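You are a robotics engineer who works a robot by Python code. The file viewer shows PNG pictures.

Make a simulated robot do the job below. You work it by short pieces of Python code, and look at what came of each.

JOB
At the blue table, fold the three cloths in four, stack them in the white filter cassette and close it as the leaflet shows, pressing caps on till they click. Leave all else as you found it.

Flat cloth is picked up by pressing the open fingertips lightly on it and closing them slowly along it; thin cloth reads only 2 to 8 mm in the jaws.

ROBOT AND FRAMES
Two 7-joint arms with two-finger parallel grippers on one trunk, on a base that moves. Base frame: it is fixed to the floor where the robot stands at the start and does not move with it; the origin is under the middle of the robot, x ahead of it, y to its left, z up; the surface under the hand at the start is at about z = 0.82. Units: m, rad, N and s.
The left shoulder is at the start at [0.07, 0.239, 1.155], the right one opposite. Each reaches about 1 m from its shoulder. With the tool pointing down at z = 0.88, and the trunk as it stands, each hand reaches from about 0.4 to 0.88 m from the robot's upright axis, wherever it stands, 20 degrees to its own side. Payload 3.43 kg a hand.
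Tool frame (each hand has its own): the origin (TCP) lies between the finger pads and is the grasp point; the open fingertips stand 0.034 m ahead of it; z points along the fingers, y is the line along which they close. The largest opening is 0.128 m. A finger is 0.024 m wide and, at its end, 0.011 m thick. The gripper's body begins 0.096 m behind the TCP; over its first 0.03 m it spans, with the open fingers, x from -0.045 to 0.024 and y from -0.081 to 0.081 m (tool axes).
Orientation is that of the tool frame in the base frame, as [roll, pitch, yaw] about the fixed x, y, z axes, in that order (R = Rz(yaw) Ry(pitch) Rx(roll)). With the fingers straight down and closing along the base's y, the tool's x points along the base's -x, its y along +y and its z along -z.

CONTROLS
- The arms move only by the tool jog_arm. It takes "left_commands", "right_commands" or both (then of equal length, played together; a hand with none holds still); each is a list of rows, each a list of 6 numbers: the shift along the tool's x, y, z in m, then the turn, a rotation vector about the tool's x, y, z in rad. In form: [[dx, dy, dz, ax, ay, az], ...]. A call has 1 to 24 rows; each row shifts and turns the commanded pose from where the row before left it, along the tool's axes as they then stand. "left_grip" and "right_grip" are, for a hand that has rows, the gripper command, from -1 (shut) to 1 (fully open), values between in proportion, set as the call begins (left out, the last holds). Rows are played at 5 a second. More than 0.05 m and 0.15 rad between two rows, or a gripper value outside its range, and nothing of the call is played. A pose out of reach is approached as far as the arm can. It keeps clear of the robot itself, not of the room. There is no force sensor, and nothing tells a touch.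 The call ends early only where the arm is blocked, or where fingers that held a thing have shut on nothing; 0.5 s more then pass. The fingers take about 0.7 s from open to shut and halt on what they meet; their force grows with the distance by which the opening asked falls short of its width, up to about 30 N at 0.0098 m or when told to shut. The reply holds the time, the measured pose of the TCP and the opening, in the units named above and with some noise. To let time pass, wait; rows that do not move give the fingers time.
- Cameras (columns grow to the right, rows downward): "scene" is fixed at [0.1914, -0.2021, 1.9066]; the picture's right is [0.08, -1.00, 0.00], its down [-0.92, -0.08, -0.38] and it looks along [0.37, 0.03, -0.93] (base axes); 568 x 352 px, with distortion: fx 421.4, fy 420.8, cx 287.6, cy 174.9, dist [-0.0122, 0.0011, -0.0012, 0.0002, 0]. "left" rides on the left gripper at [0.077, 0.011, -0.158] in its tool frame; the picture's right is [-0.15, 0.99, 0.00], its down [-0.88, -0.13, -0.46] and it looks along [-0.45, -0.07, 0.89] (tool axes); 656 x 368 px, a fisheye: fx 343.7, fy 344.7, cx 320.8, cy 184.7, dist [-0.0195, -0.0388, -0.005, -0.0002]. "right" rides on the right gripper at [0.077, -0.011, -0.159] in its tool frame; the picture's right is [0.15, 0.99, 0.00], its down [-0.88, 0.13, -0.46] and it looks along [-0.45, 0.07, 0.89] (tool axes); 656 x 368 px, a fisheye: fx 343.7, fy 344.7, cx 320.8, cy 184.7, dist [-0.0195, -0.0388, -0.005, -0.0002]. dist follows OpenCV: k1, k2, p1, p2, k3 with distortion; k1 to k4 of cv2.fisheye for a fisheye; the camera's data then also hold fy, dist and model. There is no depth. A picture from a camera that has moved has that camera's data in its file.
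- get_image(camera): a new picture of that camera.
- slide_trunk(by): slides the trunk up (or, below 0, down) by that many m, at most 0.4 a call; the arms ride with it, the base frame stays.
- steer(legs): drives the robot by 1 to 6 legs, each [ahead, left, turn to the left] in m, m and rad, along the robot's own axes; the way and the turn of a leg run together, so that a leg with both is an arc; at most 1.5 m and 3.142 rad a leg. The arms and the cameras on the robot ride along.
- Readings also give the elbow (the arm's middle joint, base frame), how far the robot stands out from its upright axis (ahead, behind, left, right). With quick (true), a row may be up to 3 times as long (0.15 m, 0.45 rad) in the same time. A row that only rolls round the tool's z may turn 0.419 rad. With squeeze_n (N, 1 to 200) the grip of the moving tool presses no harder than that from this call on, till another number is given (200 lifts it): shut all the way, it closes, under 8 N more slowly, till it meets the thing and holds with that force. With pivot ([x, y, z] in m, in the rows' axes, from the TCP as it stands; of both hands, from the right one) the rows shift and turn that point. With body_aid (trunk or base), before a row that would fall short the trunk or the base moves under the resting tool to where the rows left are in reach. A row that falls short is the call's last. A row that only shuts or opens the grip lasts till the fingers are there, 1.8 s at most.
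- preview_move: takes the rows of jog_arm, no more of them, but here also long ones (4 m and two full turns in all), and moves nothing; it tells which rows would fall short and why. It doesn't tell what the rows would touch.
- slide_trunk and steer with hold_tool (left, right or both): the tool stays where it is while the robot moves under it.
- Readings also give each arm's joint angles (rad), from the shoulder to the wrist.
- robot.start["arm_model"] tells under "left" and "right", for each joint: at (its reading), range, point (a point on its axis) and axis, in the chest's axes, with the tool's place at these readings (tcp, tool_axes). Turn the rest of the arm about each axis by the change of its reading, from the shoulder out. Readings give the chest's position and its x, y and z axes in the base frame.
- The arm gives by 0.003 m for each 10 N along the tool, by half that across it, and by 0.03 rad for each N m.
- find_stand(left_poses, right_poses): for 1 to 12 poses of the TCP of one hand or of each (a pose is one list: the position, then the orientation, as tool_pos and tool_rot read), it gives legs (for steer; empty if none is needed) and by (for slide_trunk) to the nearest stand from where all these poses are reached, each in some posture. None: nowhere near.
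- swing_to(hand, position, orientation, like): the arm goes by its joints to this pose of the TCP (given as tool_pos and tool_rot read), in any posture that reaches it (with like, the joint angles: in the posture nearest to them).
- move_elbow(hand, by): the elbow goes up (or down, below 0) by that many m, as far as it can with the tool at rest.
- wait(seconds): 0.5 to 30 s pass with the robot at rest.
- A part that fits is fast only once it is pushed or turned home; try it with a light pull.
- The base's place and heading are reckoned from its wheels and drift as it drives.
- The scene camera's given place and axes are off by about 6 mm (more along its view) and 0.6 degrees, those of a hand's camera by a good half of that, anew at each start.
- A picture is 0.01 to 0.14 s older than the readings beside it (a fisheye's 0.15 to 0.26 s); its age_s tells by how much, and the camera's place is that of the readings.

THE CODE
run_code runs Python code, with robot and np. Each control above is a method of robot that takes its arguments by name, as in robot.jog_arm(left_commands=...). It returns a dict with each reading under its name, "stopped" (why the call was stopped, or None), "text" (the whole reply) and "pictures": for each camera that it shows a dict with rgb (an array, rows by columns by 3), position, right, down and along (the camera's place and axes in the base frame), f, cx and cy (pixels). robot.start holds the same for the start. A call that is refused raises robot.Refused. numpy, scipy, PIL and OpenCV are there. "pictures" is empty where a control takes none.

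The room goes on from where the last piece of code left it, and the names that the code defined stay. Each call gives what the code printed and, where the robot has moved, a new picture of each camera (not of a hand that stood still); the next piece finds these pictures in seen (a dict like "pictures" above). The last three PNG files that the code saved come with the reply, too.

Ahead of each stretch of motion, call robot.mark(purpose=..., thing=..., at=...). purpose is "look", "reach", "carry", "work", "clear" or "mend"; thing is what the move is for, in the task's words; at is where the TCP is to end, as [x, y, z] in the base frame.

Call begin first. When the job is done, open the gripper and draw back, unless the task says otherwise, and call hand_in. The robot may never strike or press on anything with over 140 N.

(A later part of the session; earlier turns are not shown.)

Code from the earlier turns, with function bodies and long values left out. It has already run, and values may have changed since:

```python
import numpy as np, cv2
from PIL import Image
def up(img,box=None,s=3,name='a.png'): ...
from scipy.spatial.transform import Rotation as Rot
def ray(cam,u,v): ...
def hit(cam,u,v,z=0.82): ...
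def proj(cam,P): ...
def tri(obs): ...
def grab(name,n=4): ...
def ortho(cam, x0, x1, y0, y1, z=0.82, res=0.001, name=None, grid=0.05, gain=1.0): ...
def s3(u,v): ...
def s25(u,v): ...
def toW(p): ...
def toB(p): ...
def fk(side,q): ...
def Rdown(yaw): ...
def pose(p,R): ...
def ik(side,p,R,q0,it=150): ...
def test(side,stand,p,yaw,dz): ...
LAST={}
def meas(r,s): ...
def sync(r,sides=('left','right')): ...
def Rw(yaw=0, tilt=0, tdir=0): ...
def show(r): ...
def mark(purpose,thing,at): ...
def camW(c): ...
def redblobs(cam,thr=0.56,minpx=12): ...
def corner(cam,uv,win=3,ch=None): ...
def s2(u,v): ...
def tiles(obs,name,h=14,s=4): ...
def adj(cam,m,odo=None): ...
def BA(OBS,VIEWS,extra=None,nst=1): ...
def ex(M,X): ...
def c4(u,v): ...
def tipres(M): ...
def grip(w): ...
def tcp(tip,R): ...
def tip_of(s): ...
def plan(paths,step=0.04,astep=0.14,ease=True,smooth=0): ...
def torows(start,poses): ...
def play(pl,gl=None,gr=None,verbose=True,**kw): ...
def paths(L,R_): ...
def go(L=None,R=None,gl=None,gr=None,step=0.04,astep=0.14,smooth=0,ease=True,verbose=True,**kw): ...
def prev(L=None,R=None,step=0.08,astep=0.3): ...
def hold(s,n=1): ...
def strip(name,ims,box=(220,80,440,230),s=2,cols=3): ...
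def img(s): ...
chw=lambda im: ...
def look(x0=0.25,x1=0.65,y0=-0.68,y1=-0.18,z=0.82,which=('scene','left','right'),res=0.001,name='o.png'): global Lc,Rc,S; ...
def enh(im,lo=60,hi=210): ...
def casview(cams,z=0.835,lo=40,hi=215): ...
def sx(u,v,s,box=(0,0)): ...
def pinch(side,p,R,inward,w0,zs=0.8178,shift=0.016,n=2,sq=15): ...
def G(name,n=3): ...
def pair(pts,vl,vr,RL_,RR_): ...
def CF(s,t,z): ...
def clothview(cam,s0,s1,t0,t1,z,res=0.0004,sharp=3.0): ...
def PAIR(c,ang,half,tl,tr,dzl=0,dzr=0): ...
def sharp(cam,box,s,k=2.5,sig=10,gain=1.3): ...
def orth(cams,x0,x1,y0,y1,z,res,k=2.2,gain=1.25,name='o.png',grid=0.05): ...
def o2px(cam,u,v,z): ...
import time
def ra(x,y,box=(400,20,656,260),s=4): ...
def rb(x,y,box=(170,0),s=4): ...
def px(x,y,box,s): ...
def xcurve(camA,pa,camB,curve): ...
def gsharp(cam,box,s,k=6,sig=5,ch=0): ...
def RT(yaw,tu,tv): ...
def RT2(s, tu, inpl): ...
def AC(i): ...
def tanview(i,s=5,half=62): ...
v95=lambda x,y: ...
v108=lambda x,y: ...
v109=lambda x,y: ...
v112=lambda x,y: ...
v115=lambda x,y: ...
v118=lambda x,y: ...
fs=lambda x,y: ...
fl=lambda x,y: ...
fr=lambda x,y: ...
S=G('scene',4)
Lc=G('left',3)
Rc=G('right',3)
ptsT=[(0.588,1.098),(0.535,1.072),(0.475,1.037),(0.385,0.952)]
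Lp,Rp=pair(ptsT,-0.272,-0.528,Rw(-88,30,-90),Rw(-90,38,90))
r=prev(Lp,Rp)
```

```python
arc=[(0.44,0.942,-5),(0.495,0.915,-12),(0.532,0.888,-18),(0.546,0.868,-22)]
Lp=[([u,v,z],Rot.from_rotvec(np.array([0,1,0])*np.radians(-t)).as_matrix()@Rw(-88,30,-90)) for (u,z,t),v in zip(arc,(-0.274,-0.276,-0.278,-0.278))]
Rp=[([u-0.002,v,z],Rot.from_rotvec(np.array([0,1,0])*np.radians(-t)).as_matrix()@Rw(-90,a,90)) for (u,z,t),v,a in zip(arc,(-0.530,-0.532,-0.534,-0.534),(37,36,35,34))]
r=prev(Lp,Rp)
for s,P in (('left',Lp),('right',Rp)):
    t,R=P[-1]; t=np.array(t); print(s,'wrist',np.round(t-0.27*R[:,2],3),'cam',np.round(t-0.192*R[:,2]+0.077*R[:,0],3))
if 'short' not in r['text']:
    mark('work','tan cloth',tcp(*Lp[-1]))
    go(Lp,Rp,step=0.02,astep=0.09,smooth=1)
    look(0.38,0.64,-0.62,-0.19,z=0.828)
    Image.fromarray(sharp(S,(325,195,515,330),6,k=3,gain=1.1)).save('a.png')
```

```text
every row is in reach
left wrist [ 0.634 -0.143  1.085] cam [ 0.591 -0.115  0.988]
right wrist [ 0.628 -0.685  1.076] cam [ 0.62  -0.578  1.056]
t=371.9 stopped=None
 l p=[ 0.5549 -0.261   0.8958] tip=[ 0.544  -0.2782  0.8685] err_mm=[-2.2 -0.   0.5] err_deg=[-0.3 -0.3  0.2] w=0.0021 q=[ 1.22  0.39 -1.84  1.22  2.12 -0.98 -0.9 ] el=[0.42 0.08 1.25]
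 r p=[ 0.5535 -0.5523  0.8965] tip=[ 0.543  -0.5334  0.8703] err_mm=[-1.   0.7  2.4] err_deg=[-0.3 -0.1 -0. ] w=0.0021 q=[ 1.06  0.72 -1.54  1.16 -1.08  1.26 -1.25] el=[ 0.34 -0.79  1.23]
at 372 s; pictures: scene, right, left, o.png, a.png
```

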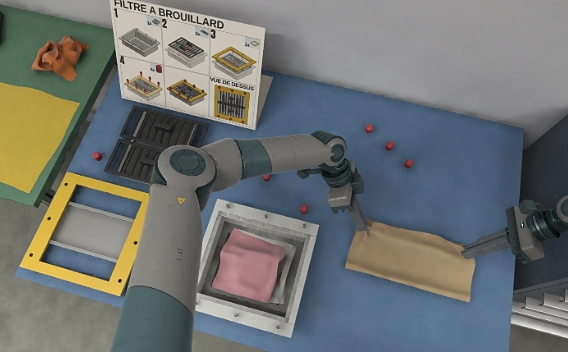

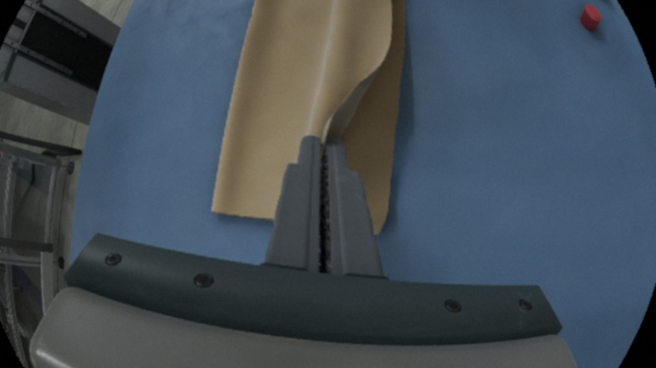

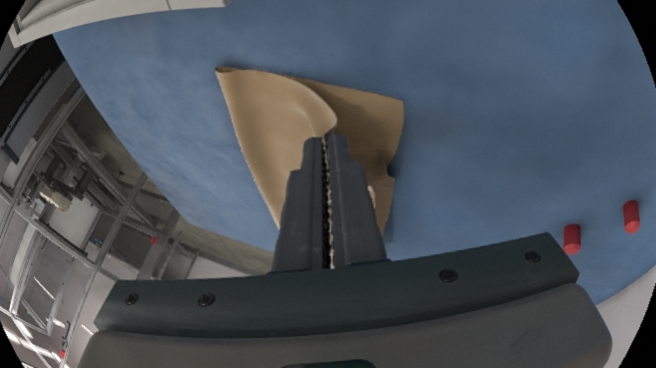

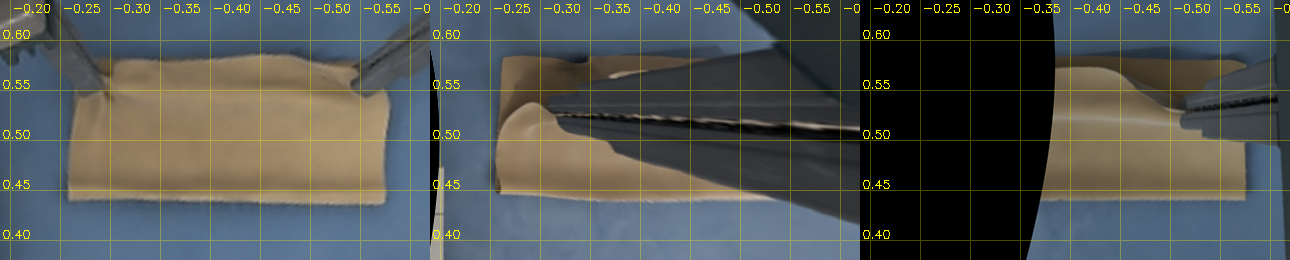

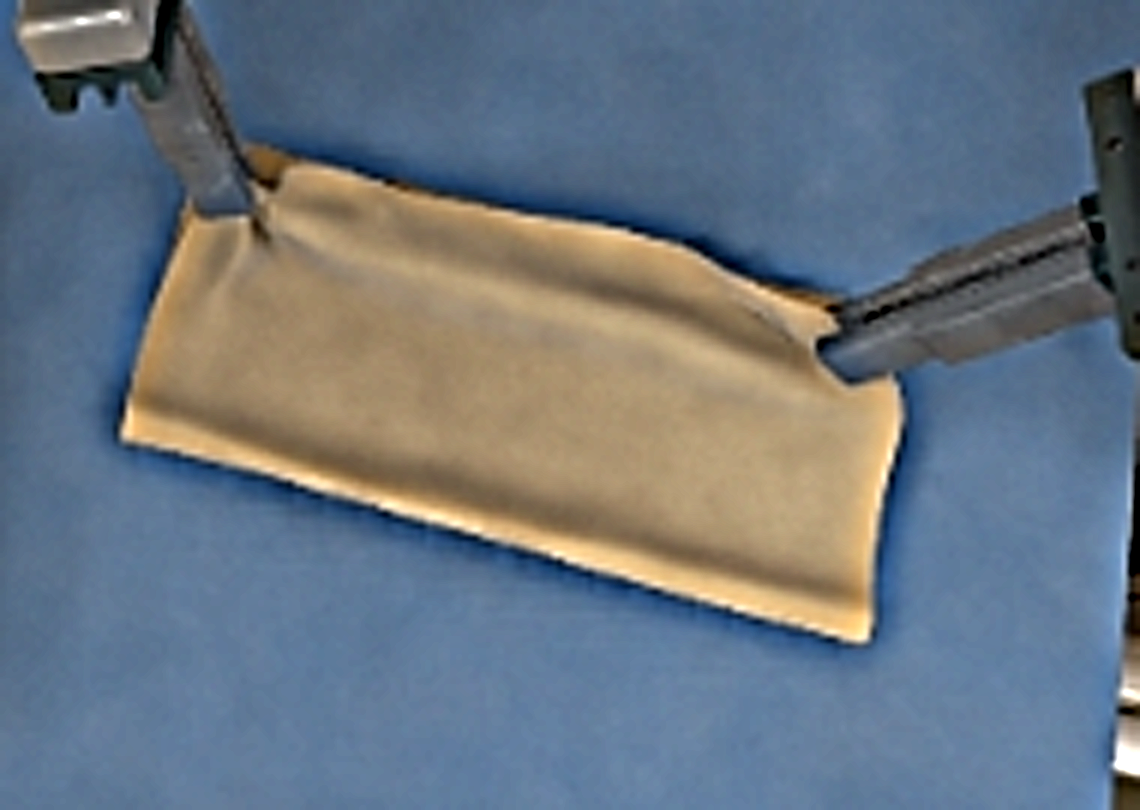

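```python
Ry=lambda t:Rot.from_rotvec(np.array([0,1,0])*np.radians(-t)).as_matrix()
Rl=Ry(-28)@Rw(-88,30,-90);Rr=Ry(-28)@Rw(-90,33,90)
tl=np.array([0.540,-0.279,0.845]);tr=np.array([0.538,-0.534,0.845])
mark('work','tan cloth',tcp(tl,Rl))
go([(tl,Rl)],[(tr,Rr)],step=0.012,verbose=False)
mark('clear','tan cloth',tcp(tl+[0.035,0.018,0.04],Rl))
play({'left':hold('left',1),'right':hold('right',1)},0.018,0.018,verbose=False)
Lp=[(tl+[0.018,0.005,0.006],Rl),(tl+[0.035,0.018,0.04],Rl),([0.555,-0.29,0.935],Rw(-55,22,-110)),([0.52,-0.37,0.95],Rw(-15,10,-90))]
Rp=[(tr+[0.018,-0.005,0.006],Rr),(tr+[0.035,-0.018,0.04],Rr),([0.545,-0.59,0.96],Rw(-65,25,110)),([0.49,-0.64,1.04],Rw(-30,22,90))]
r=prev(Lp,Rp)
go(Lp,Rp,step=[0.012,0.025,0.04,0.04],smooth=1)
look(0.38,0.64,-0.62,-0.19,z=0.826)
Image.fromarray(sharp(Lc,(100,0,530,260),3,k=3,gain=1.1)).save('a.png')
```

```text
every row is in reach
t=377.2 stopped=None
 l p=[ 0.519  -0.364   0.9843] tip=[ 0.5191 -0.37    0.9508] err_mm=[-1.   0.1  0.8] err_deg=[-0.1 -0.1  0.3] w=0.0182 q=[ 1.65  0.09 -2.18  1.65  1.61 -0.79  1.27] el=[ 0.47 -0.04  1.41]
 r p=[ 0.4887 -0.652   1.0734] tip=[ 0.4888 -0.6392  1.0419] err_mm=[-1.3  0.7  1.9] err_deg=[ 0.2 -0.1 -0.2] w=0.0182 q=[ 1.28  1.22 -1.48  1.92 -1.42  1.19 -2.  ] el=[ 0.21 -0.93  1.35]
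at 377 s; pictures: scene, right, left, o.png, a.png
```

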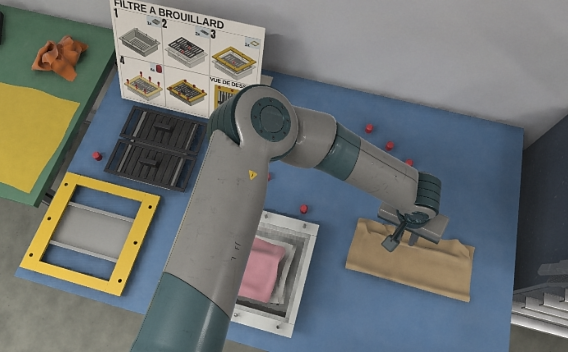

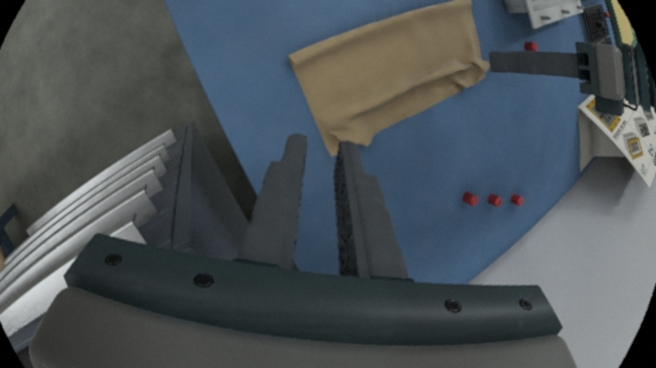

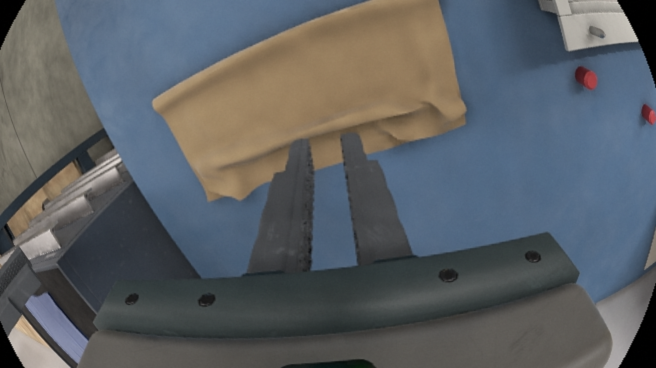

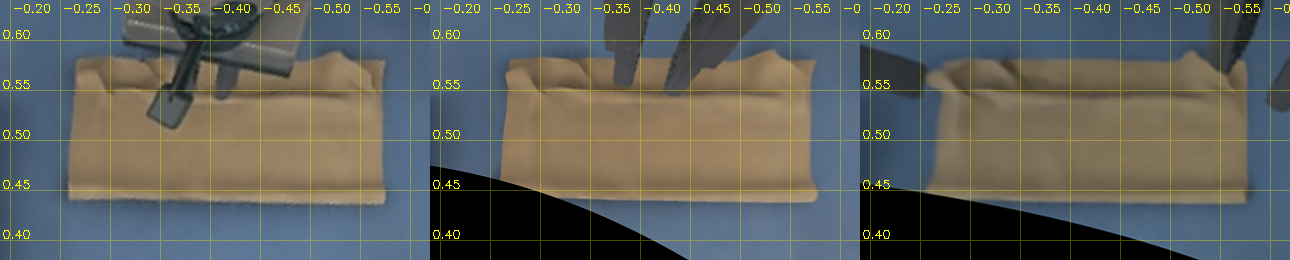

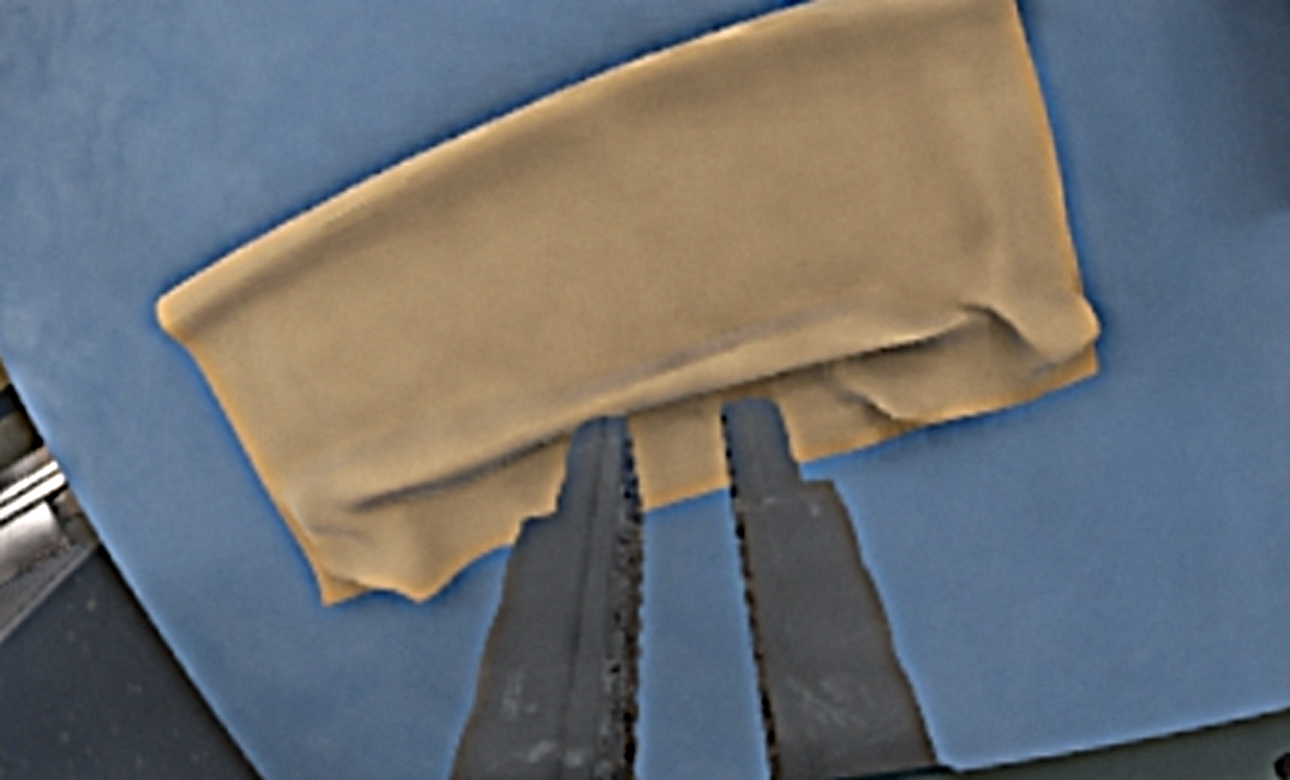

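```python
Lc=G('left',10);Rc=G('right',10);S=G('scene',10)
Image.fromarray(np.vstack([gsharp(Lc,(180,80,480,215),5,k=7,sig=3),sharp(Lc,(180,80,480,215),5,k=3.5,gain=1.05,sig=6)[...,0]])).save('a.png')
Image.fromarray(gsharp(Rc,(300,30,500,165),7,k=8,sig=3)).save('b.png')
```

```text
at 377 s; pictures: a.png, b.png
```

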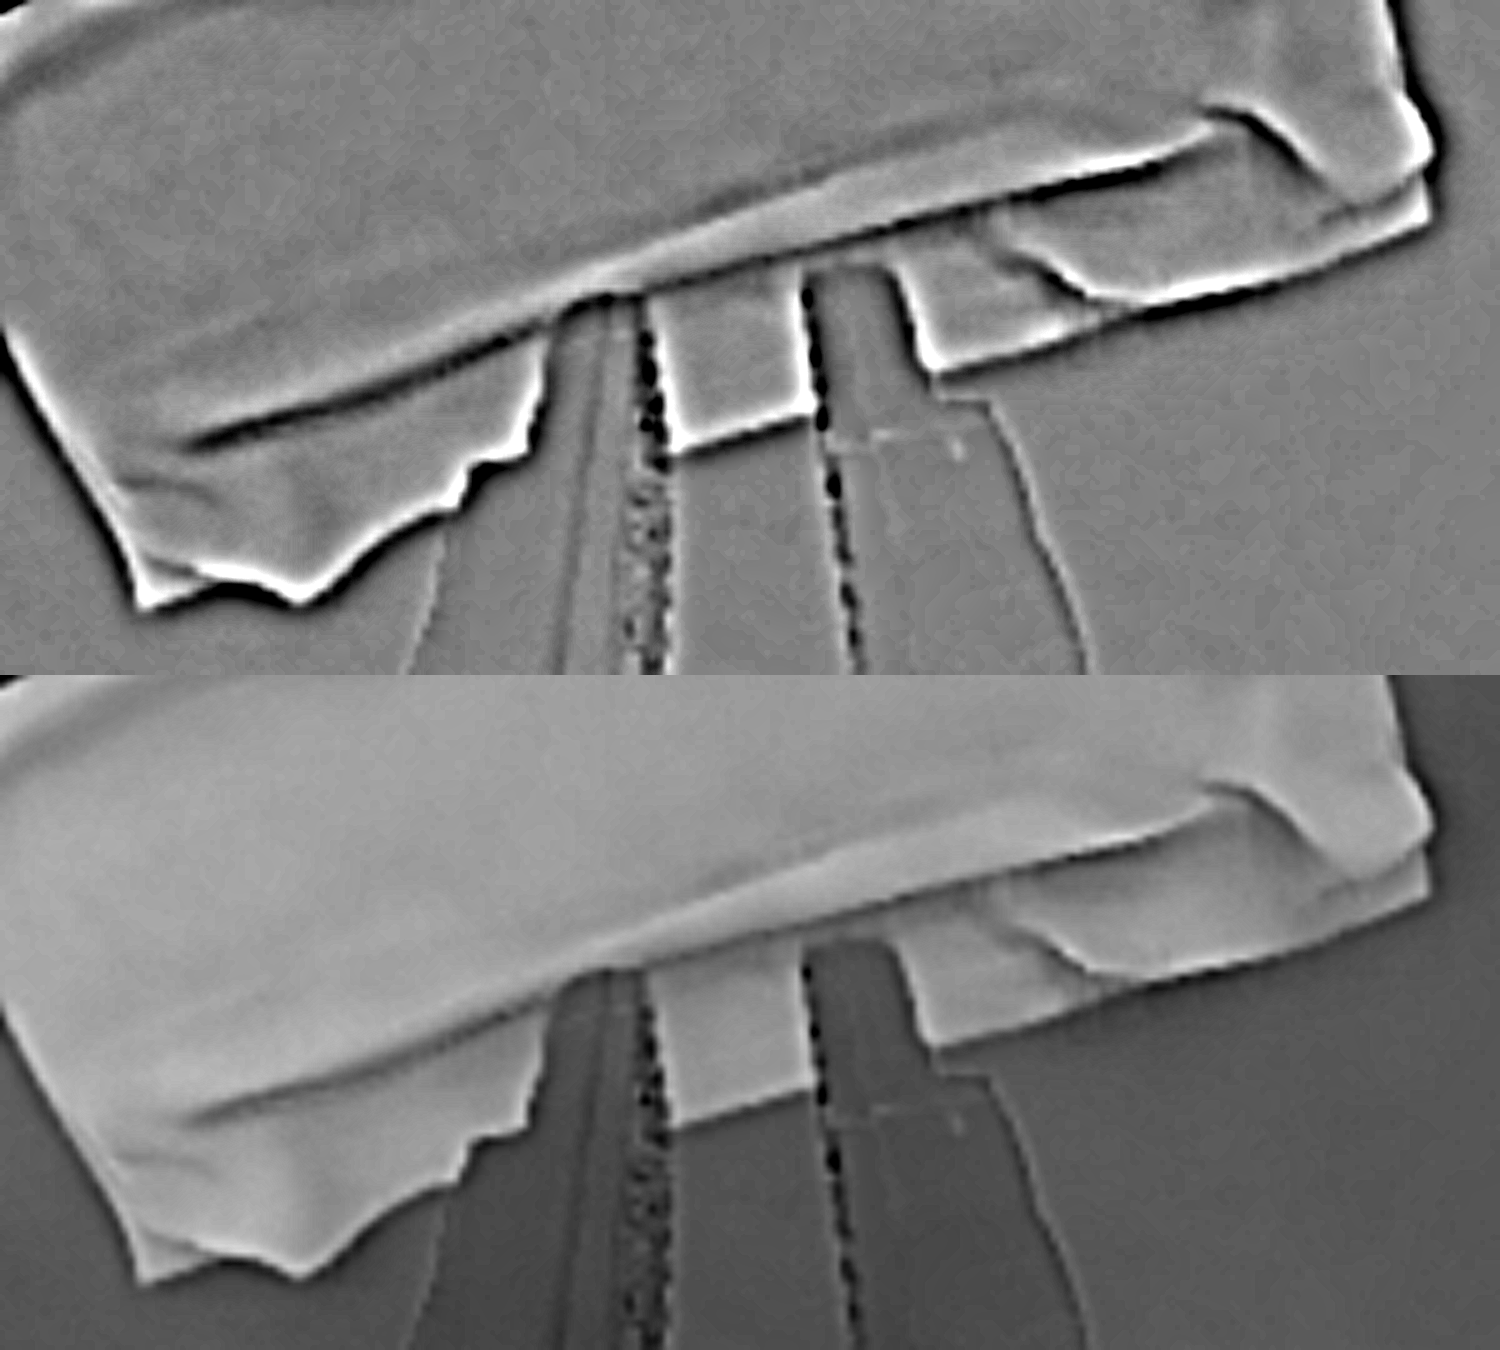

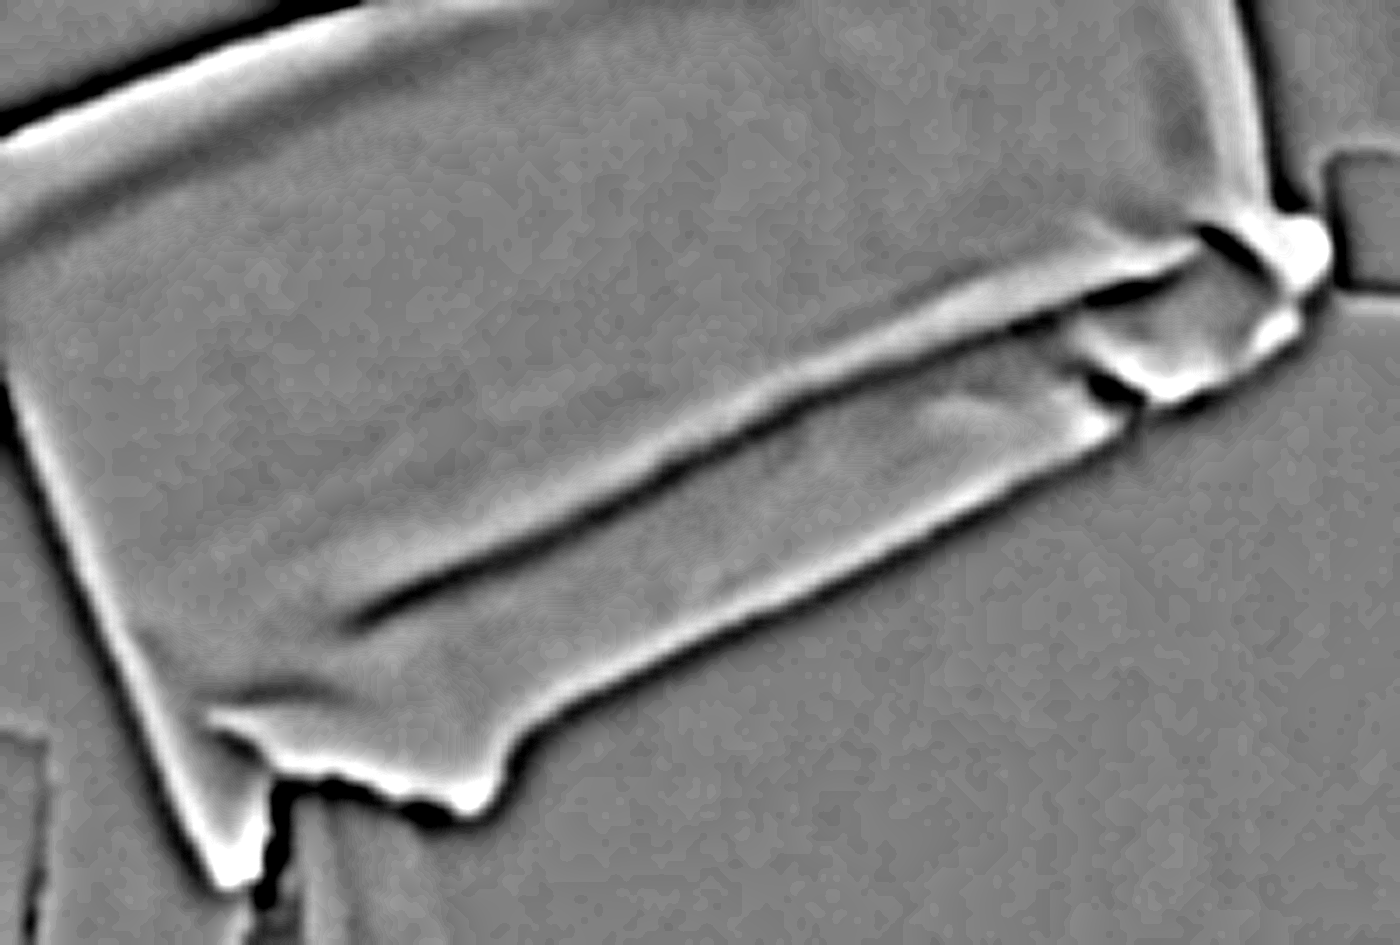

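```python
Rg=Rw(-1,0,0); c=np.array([0.510,-0.418,0.819])
r=prev([(c+[0,0,0.045],Rg),(c,Rg)])
mark('reach','tan cloth',tcp(c,Rg))
go([(c+[0,0,0.045],Rg),(c+[0,0,0.014],Rg),(c,Rg)],None,0.062,None,step=[0.035,0.025,0.008])
ims=[img('left')]
for w in (0.046,0.03,0.015):
    play({'left':hold('left',1)},w,None,squeeze_n=15,verbose=False); ims.append(img('left'))
show(LAST['r'])
look(0.38,0.64,-0.62,-0.19,z=0.826)
Image.fromarray(np.vstack([i[0:250,60:600] for i in ims])).save('a.png')
```

```text
every row is in reach
t=379.0 stopped=None
 l p=[ 0.509  -0.4189  0.856 ] tip=[ 0.5089 -0.4189  0.822 ] err_mm=[-1.  -0.9  3. ] err_deg=[-0.   0.1  0.3] w=0.0616 q=[ 1.33 -0.13 -2.14  1.24  1.5  -0.99  1.46] el=[ 0.45 -0.14  1.28]
 r p=[ 0.488  -0.6521  1.0737] tip=[ 0.488  -0.6392  1.0422] err_mm=[-2.   0.7  2.2] err_deg=[ 0.1  0.  -0.1] w=0.0182 q=[ 1.28  1.22 -1.48  1.91 -1.42  1.19 -2.  ] el=[ 0.21 -0.93  1.35]
t=382.2 stopped=None
 l p=[ 0.5098 -0.4195  0.856 ] tip=[ 0.5099 -0.4196  0.822 ] err_mm=[-0.2 -1.5  3. ] err_deg=[-0.  -0.1  0.3] w=0.0150 q=[ 1.33 -0.13 -2.14  1.24  1.49 -0.99  1.46] el=[ 0.44 -0.14  1.28]
 r p=[ 0.4886 -0.6523  1.0736] tip=[ 0.4886 -0.6395  1.0421] err_mm=[-1.4  0.5  2.1] err_deg=[ 0.1  0.  -0.1] w=0.0182 q=[ 1.28  1.22 -1.48  1.91 -1.41  1.19 -2.01] el=[ 0.21 -0.93  1.35]
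at 382 s; pictures: scene, left, o.png, a.png
```

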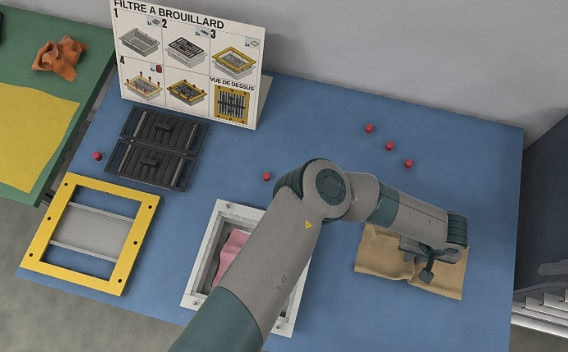

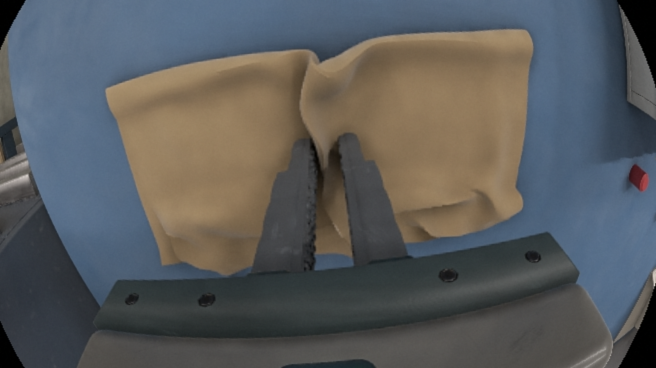

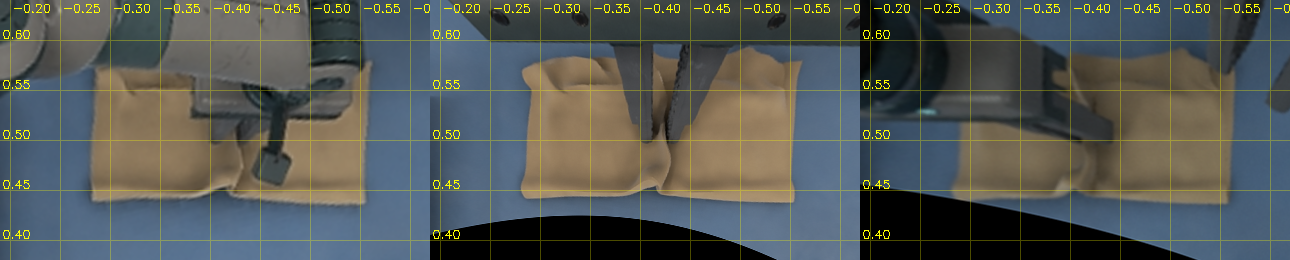

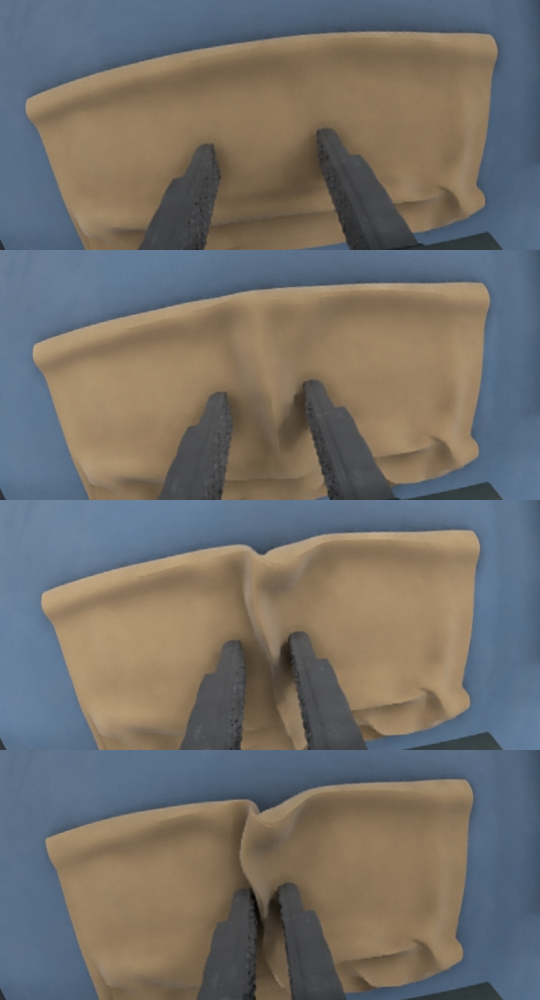

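```python
play({'left':hold('left',1)},0.0,None,squeeze_n=20)
time.sleep(0.3)
p=np.array([0.508,-0.416,0.89])
mark('carry','tan cloth',tcp([0.49,-0.40,1.01],Rg))
go([(p,Rg)],None,step=0.016)
i1=img('right');j1=img('left')
go([([0.505,-0.414,0.95],Rg),([0.49,-0.40,1.01],Rg)],None,step=0.025,smooth=1)
S=G('scene',3);Lc=G('left',3);Rc=G('right',3)
Image.fromarray(np.vstack([np.hstack([j1[0:230,160:490],i1[0:230,270:600]]),np.hstack([Lc['rgb'][0:230,160:490],Rc['rgb'][0:230,270:600]])])).resize((1320,920)).save('a.png')
```

```text
t=383.4 stopped=None
 l p=[ 0.5098 -0.4194  0.856 ] tip=[ 0.5098 -0.4194  0.822 ] err_mm=[-0.2 -1.4  3. ] err_deg=[-0.  -0.1  0.4] w=0.0024 q=[ 1.33 -0.13 -2.14  1.24  1.49 -0.99  1.46] el=[ 0.45 -0.14  1.28]
 r p=[ 0.4886 -0.6523  1.0736] tip=[ 0.4886 -0.6395  1.0421] err_mm=[-1.4  0.5  2.1] err_deg=[ 0.1  0.  -0.1] w=0.0182 q=[ 1.28  1.22 -1.48  1.91 -1.41  1.19 -2.01] el=[ 0.21 -0.93  1.35]
t=385.0 stopped=None
 l p=[ 0.5073 -0.4164  0.9244] tip=[ 0.5073 -0.4164  0.8904] err_mm=[-0.7 -0.4  0.4] err_deg=[-0.   0.   0.4] w=0.0024 q=[ 1.46 -0.09 -2.09  1.4   1.53 -1.05  1.53] el=[ 0.46 -0.12  1.33]
 r p=[ 0.4888 -0.6523  1.0738] tip=[ 0.4888 -0.6395  1.0423] err_mm=[-1.2  0.4  2.3] err_deg=[ 0.1  0.  -0.1] w=0.0182 q=[ 1.28  1.22 -1.48  1.92 -1.41  1.19 -2.  ] el=[ 0.21 -0.93  1.35]
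t=386.8 stopped=None
 l p=[ 0.4886 -0.4007  1.045 ] tip=[ 0.4887 -0.4008  1.011 ] err_mm=[-1.4 -0.7  1. ] err_deg=[-0.  -0.1  0.4] w=0.0024 q=[ 1.66 -0.01 -1.99  1.65  1.63 -1.14  1.62] el=[ 0.47 -0.09  1.42]
 r p=[ 0.4887 -0.6522  1.0736] tip=[ 0.4887 -0.6394  1.0421] err_mm=[-1.3  0.5  2.1] err_deg=[ 0.1  0.  -0.1] w=0.0182 q=[ 1.28  1.22 -1.48  1.91 -1.41  1.19 -2.01] el=[ 0.21 -0.93  1.35]
at 388 s; pictures: scene, left, a.png
```

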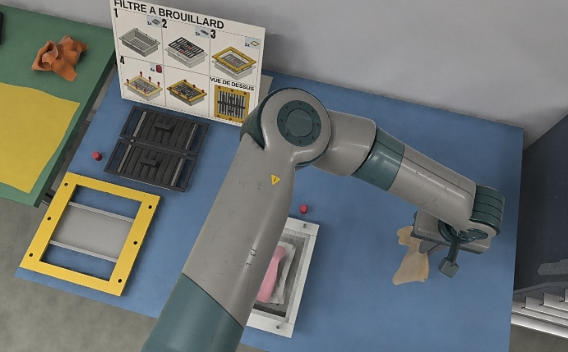

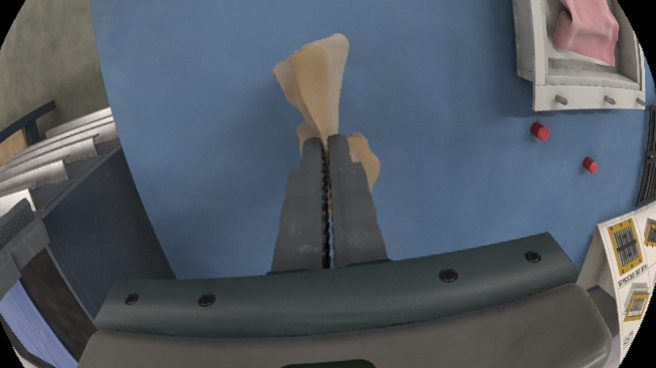

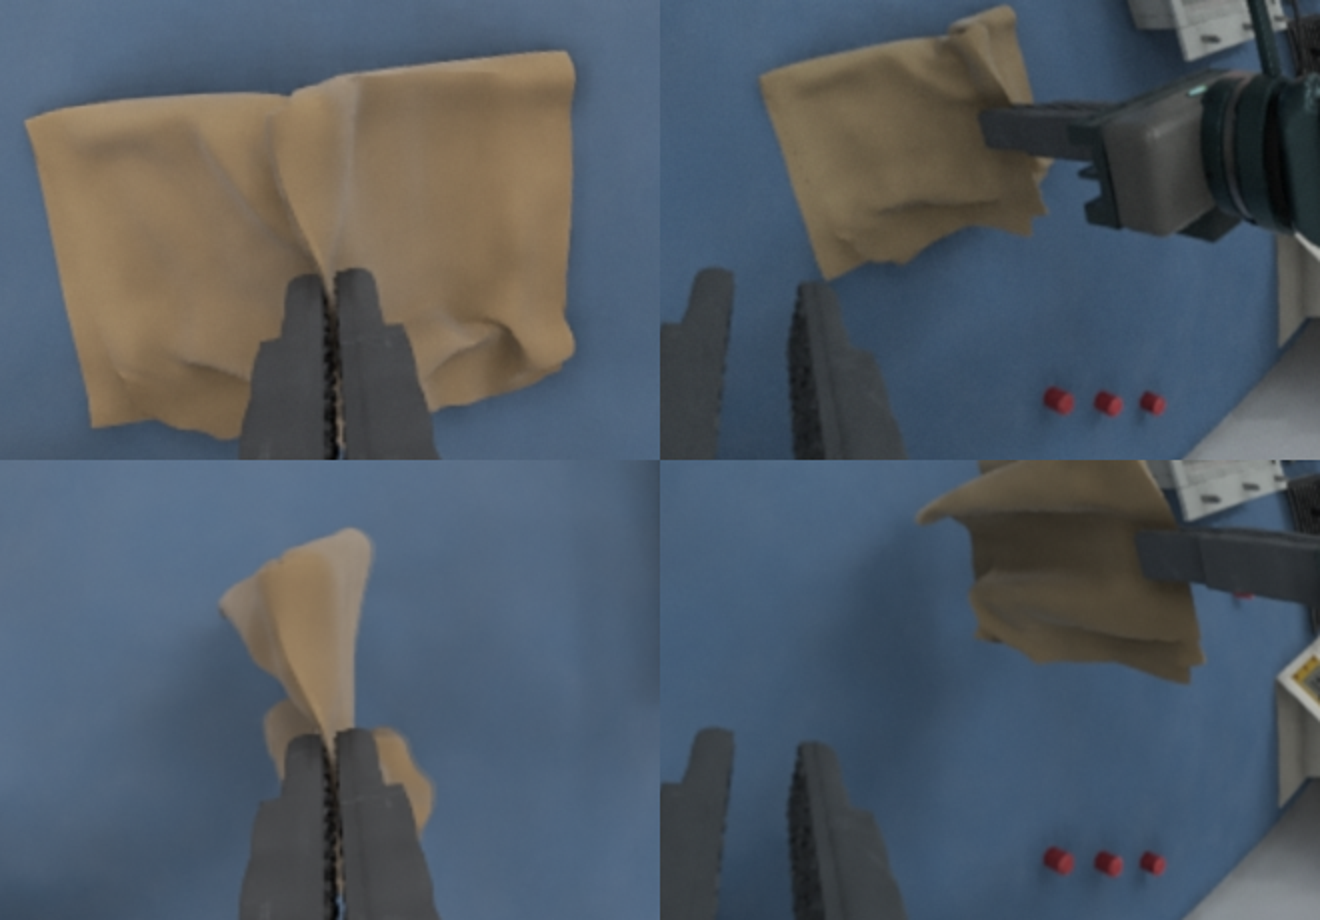

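```python
Lp=[([0.465,-0.35,1.05],Rw(-50,3,-90)),([0.43,-0.27,1.065],Rw(-115,7,-90)),([0.39,-0.16,1.065],Rw(-172,12,-90)),([0.382,-0.105,1.05],Rw(-180,15,-90)),([0.382,-0.098,1.025],Rw(-180,16,-90))]
Lp2=[([0.382,-0.10,1.0],Rw(-180,20,-90)),([0.382,-0.078,0.975],Rw(-180,25,-90)),([0.382,-0.04,0.94],Rw(-180,32,-90)),([0.382,-0.005,0.903],Rw(-180,37,-90)),([0.382,0.018,0.878],Rw(-180,38,-90))]
r=prev(Lp+Lp2)
if 'short' not in r['text']:
    mark('carry','tan cloth',tcp(*Lp[-1]))
    go(Lp,None,step=0.03,astep=0.145,smooth=1)
    time.sleep(0.5)
    S=G('scene',3);Lc=G('left',3)
    Image.fromarray(sharp(Lc,(130,0,530,270),3,k=2.5,gain=1.1)).save('a.png')
    Image.fromarray(sharp(S,(190,190,350,340),6,k=2.5,gain=1.0)).save('b.png')
```

```text
every row is in reach
t=393.9 stopped=None
 l p=[ 0.3801 -0.0887  1.0576] tip=[ 0.3801 -0.0981  1.0249] err_mm=[-1.9 -0.1 -0.1] err_deg=[-0.   0.1  0.2] w=0.0024 q=[ 1.73  0.96 -2.17  2.38  1.32 -0.91 -1.7 ] el=[0.31 0.28 1.42]
 r p=[ 0.4889 -0.6517  1.0733] tip=[ 0.4889 -0.6389  1.0418] err_mm=[-1.1  1.   1.8] err_deg=[ 0.1  0.  -0.1] w=0.0182 q=[ 1.28  1.22 -1.48  1.91 -1.41  1.19 -2.01] el=[ 0.21 -0.93  1.35]
at 394 s; pictures: scene, left, a.png, b.png
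```

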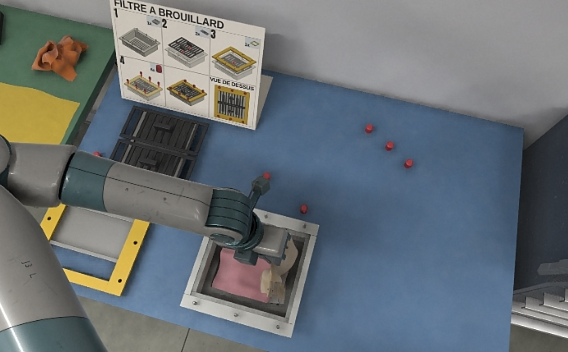

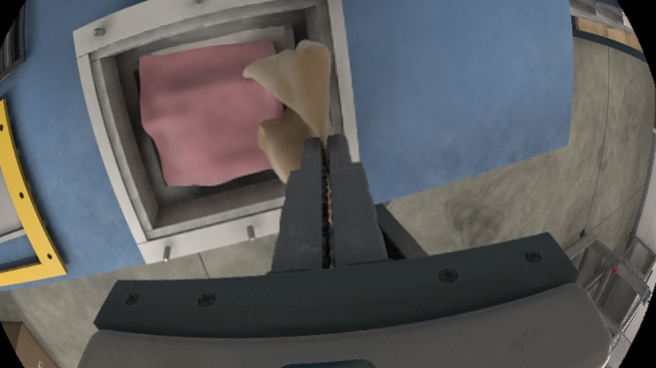

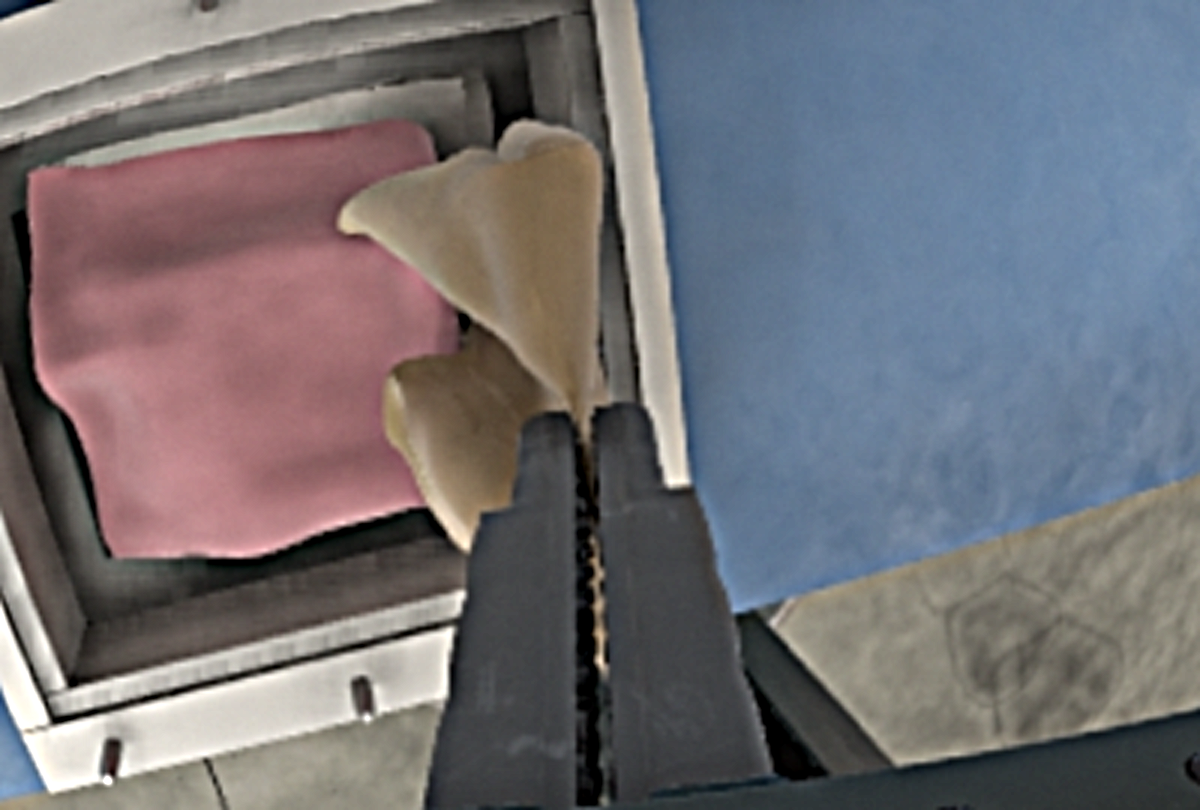

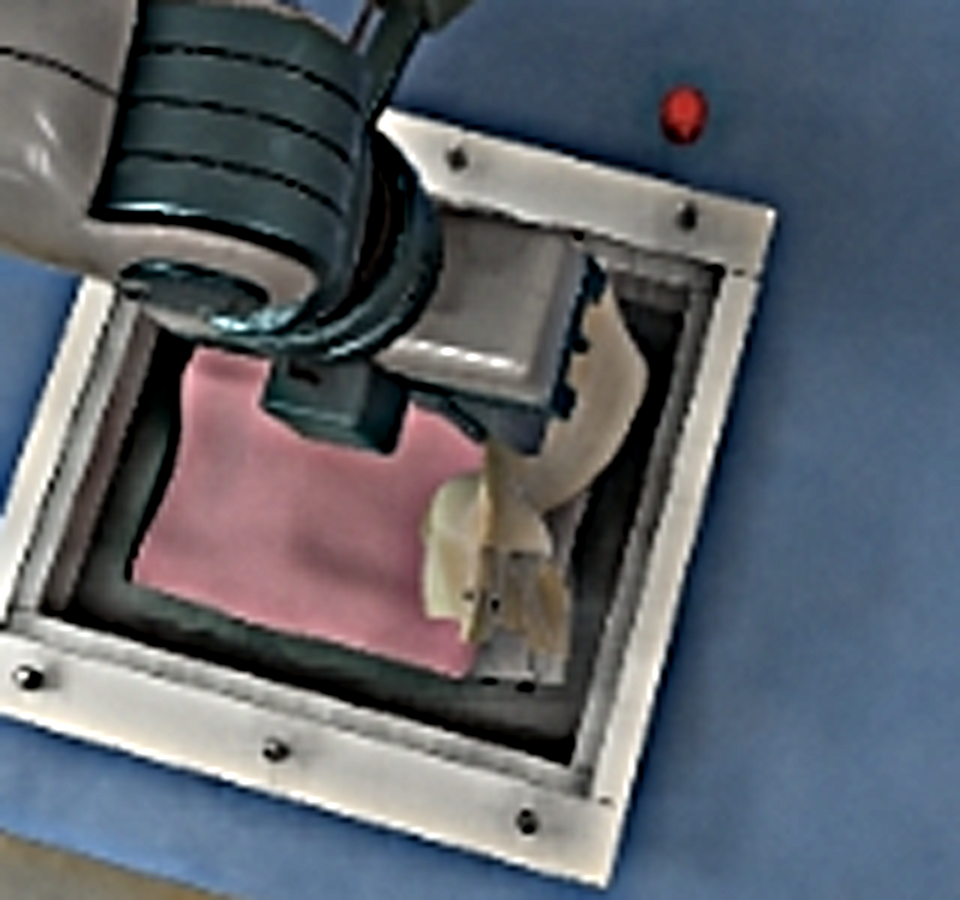

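```python
Lp=[([0.382,-0.14,1.05],Rw(-180,14,-90)),([0.382,-0.215,1.04],Rw(-180,14,-90)),([0.382,-0.228,0.995],Rw(-180,18,-90)),([0.382,-0.18,0.972],Rw(-180,26,-90)),([0.382,-0.11,0.955],Rw(-180,33,-90)),([0.382,-0.05,0.925],Rw(-180,38,-90))]
r=prev(Lp)
if 'short' not in r['text']:
    mark('carry','tan cloth',tcp(*Lp[-1]))
    go(Lp,None,step=[0.03,0.03,0.025,0.02,0.02,0.02],astep=0.1,smooth=1)
    S=G('scene',3);Lc=G('left',3)
    Image.fromarray(sharp(Lc,(130,0,530,270),3,k=2.5,gain=1.1)).save('a.png')
    Image.fromarray(sharp(S,(190,190,350,340),6,k=2.5,gain=1.0)).save('b.png')
```

```text
every row is in reach
t=399.3 stopped=None
 l p=[ 0.3791 -0.0298  0.951 ] tip=[ 0.3792 -0.0509  0.9243] err_mm=[-2.9 -0.7 -0.8] err_deg=[-0.3 -0.2  0.1] w=0.0024 q=[ 1.34  1.2  -2.11  2.06  1.8  -0.48 -2.67] el=[0.21 0.33 1.34]
 r p=[ 0.4887 -0.6512  1.0735] tip=[ 0.4887 -0.6384  1.042 ] err_mm=[-1.3  1.5  2. ] err_deg=[ 0.1  0.  -0.1] w=0.0182 q=[ 1.28  1.22 -1.49  1.91 -1.41  1.19 -2.01] el=[ 0.21 -0.93  1.35]
at 399 s; pictures: scene, left, a.png, b.png
```

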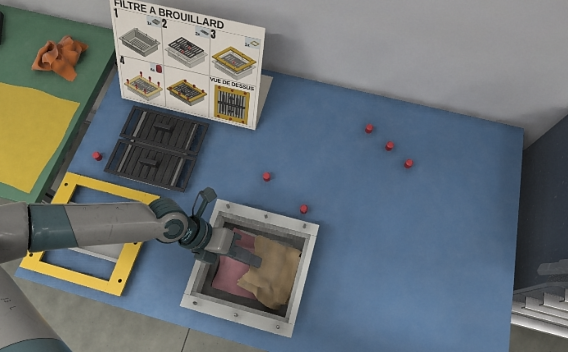

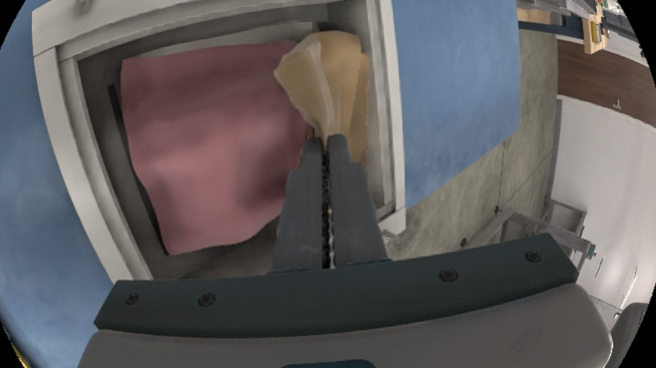

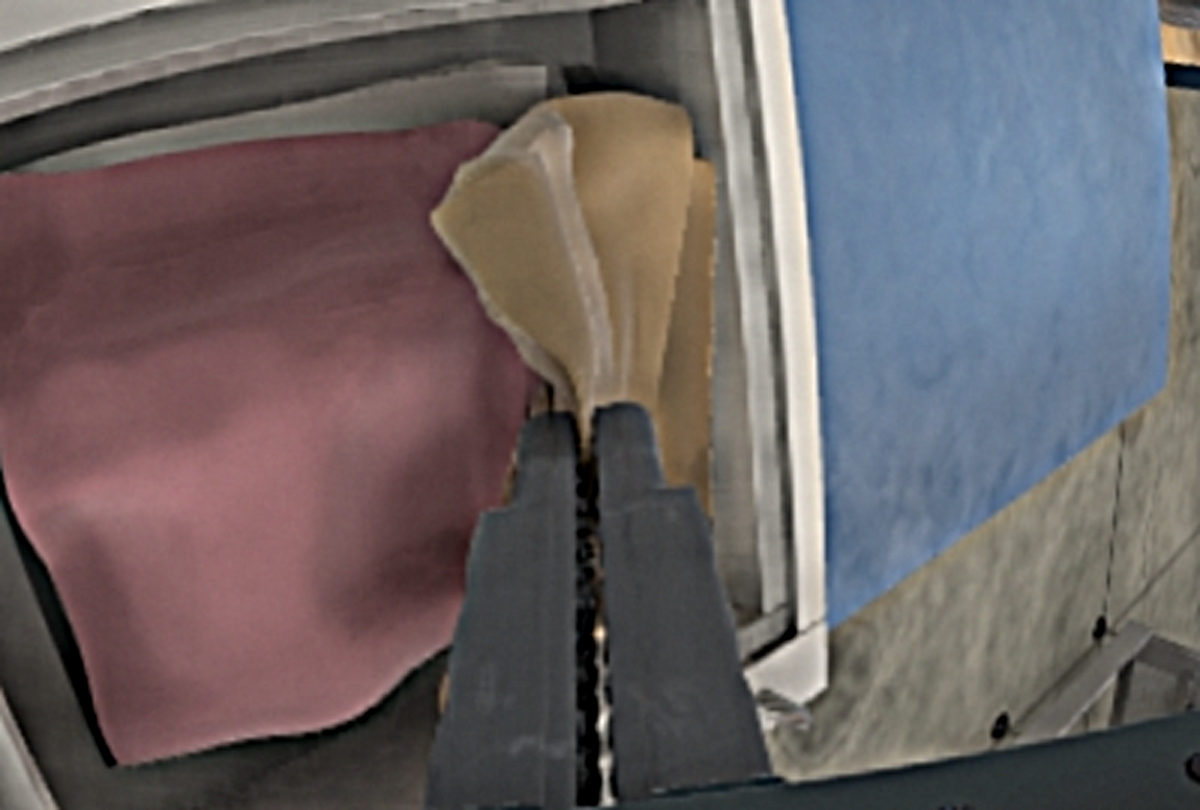

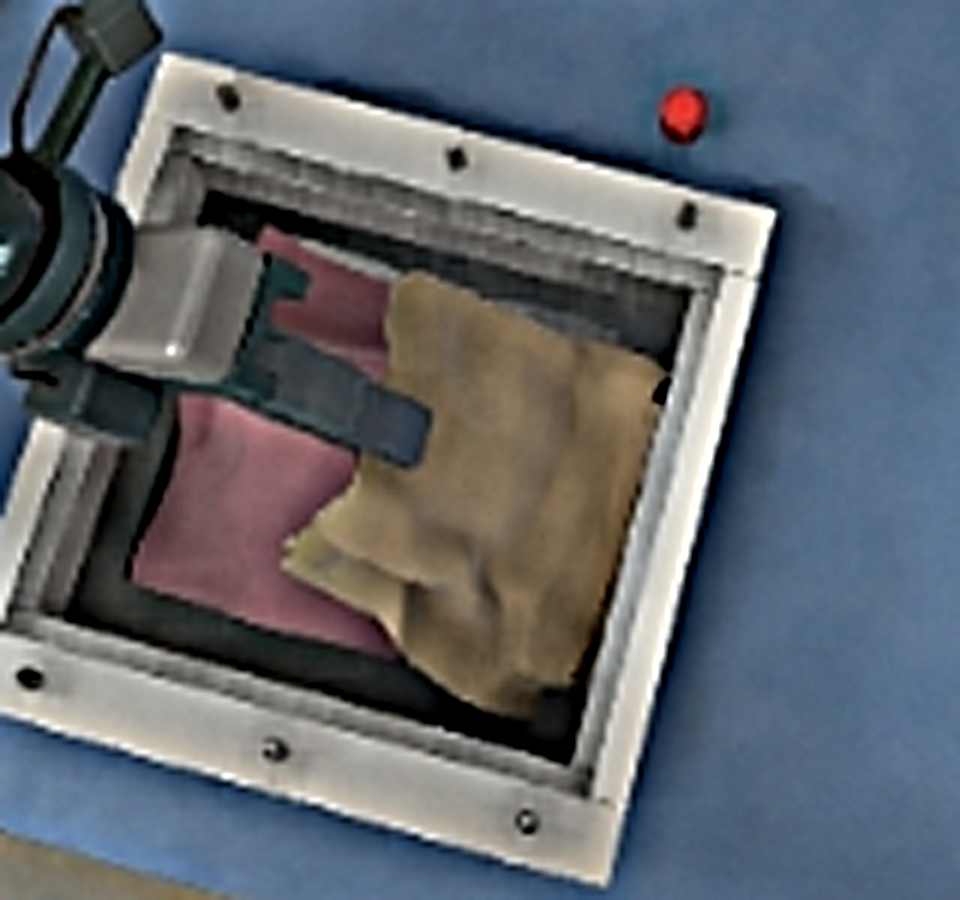

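```python
Lp=[([0.385,-0.018,0.903],Rw(-180,37,-90)),([0.387,0.012,0.88],Rw(-181,36,-90))]
r=prev(Lp)
if 'short' not in r['text']:
    mark('carry','tan cloth',tcp(*Lp[-1]))
    go(Lp,None,step=0.014,smooth=1)
    S=G('scene',3);Lc=G('left',3)
    Image.fromarray(sharp(Lc,(130,0,530,270),3,k=2.5,gain=1.1)).save('a.png')
    casview([S,Lc],z=0.86)
```

```text
every row is in reach
t=401.3 stopped=None
 l p=[0.3847 0.0313 0.9067] tip=[0.3848 0.0111 0.8793] err_mm=[-2.3 -0.7 -0.8] err_deg=[-0.3  0.2  0.4] w=0.0024 q=[ 1.2   1.24 -2.01  1.89  1.97 -0.55 -2.97] el=[0.19 0.34 1.32]
 r p=[ 0.4887 -0.6511  1.0736] tip=[ 0.4887 -0.6383  1.0421] err_mm=[-1.3  1.6  2.1] err_deg=[ 0.1  0.  -0.1] w=0.0182 q=[ 1.28  1.22 -1.48  1.91 -1.41  1.19 -2.01] el=[ 0.21 -0.93  1.35]
at 402 s; pictures: scene, left, a.png, o.png
```

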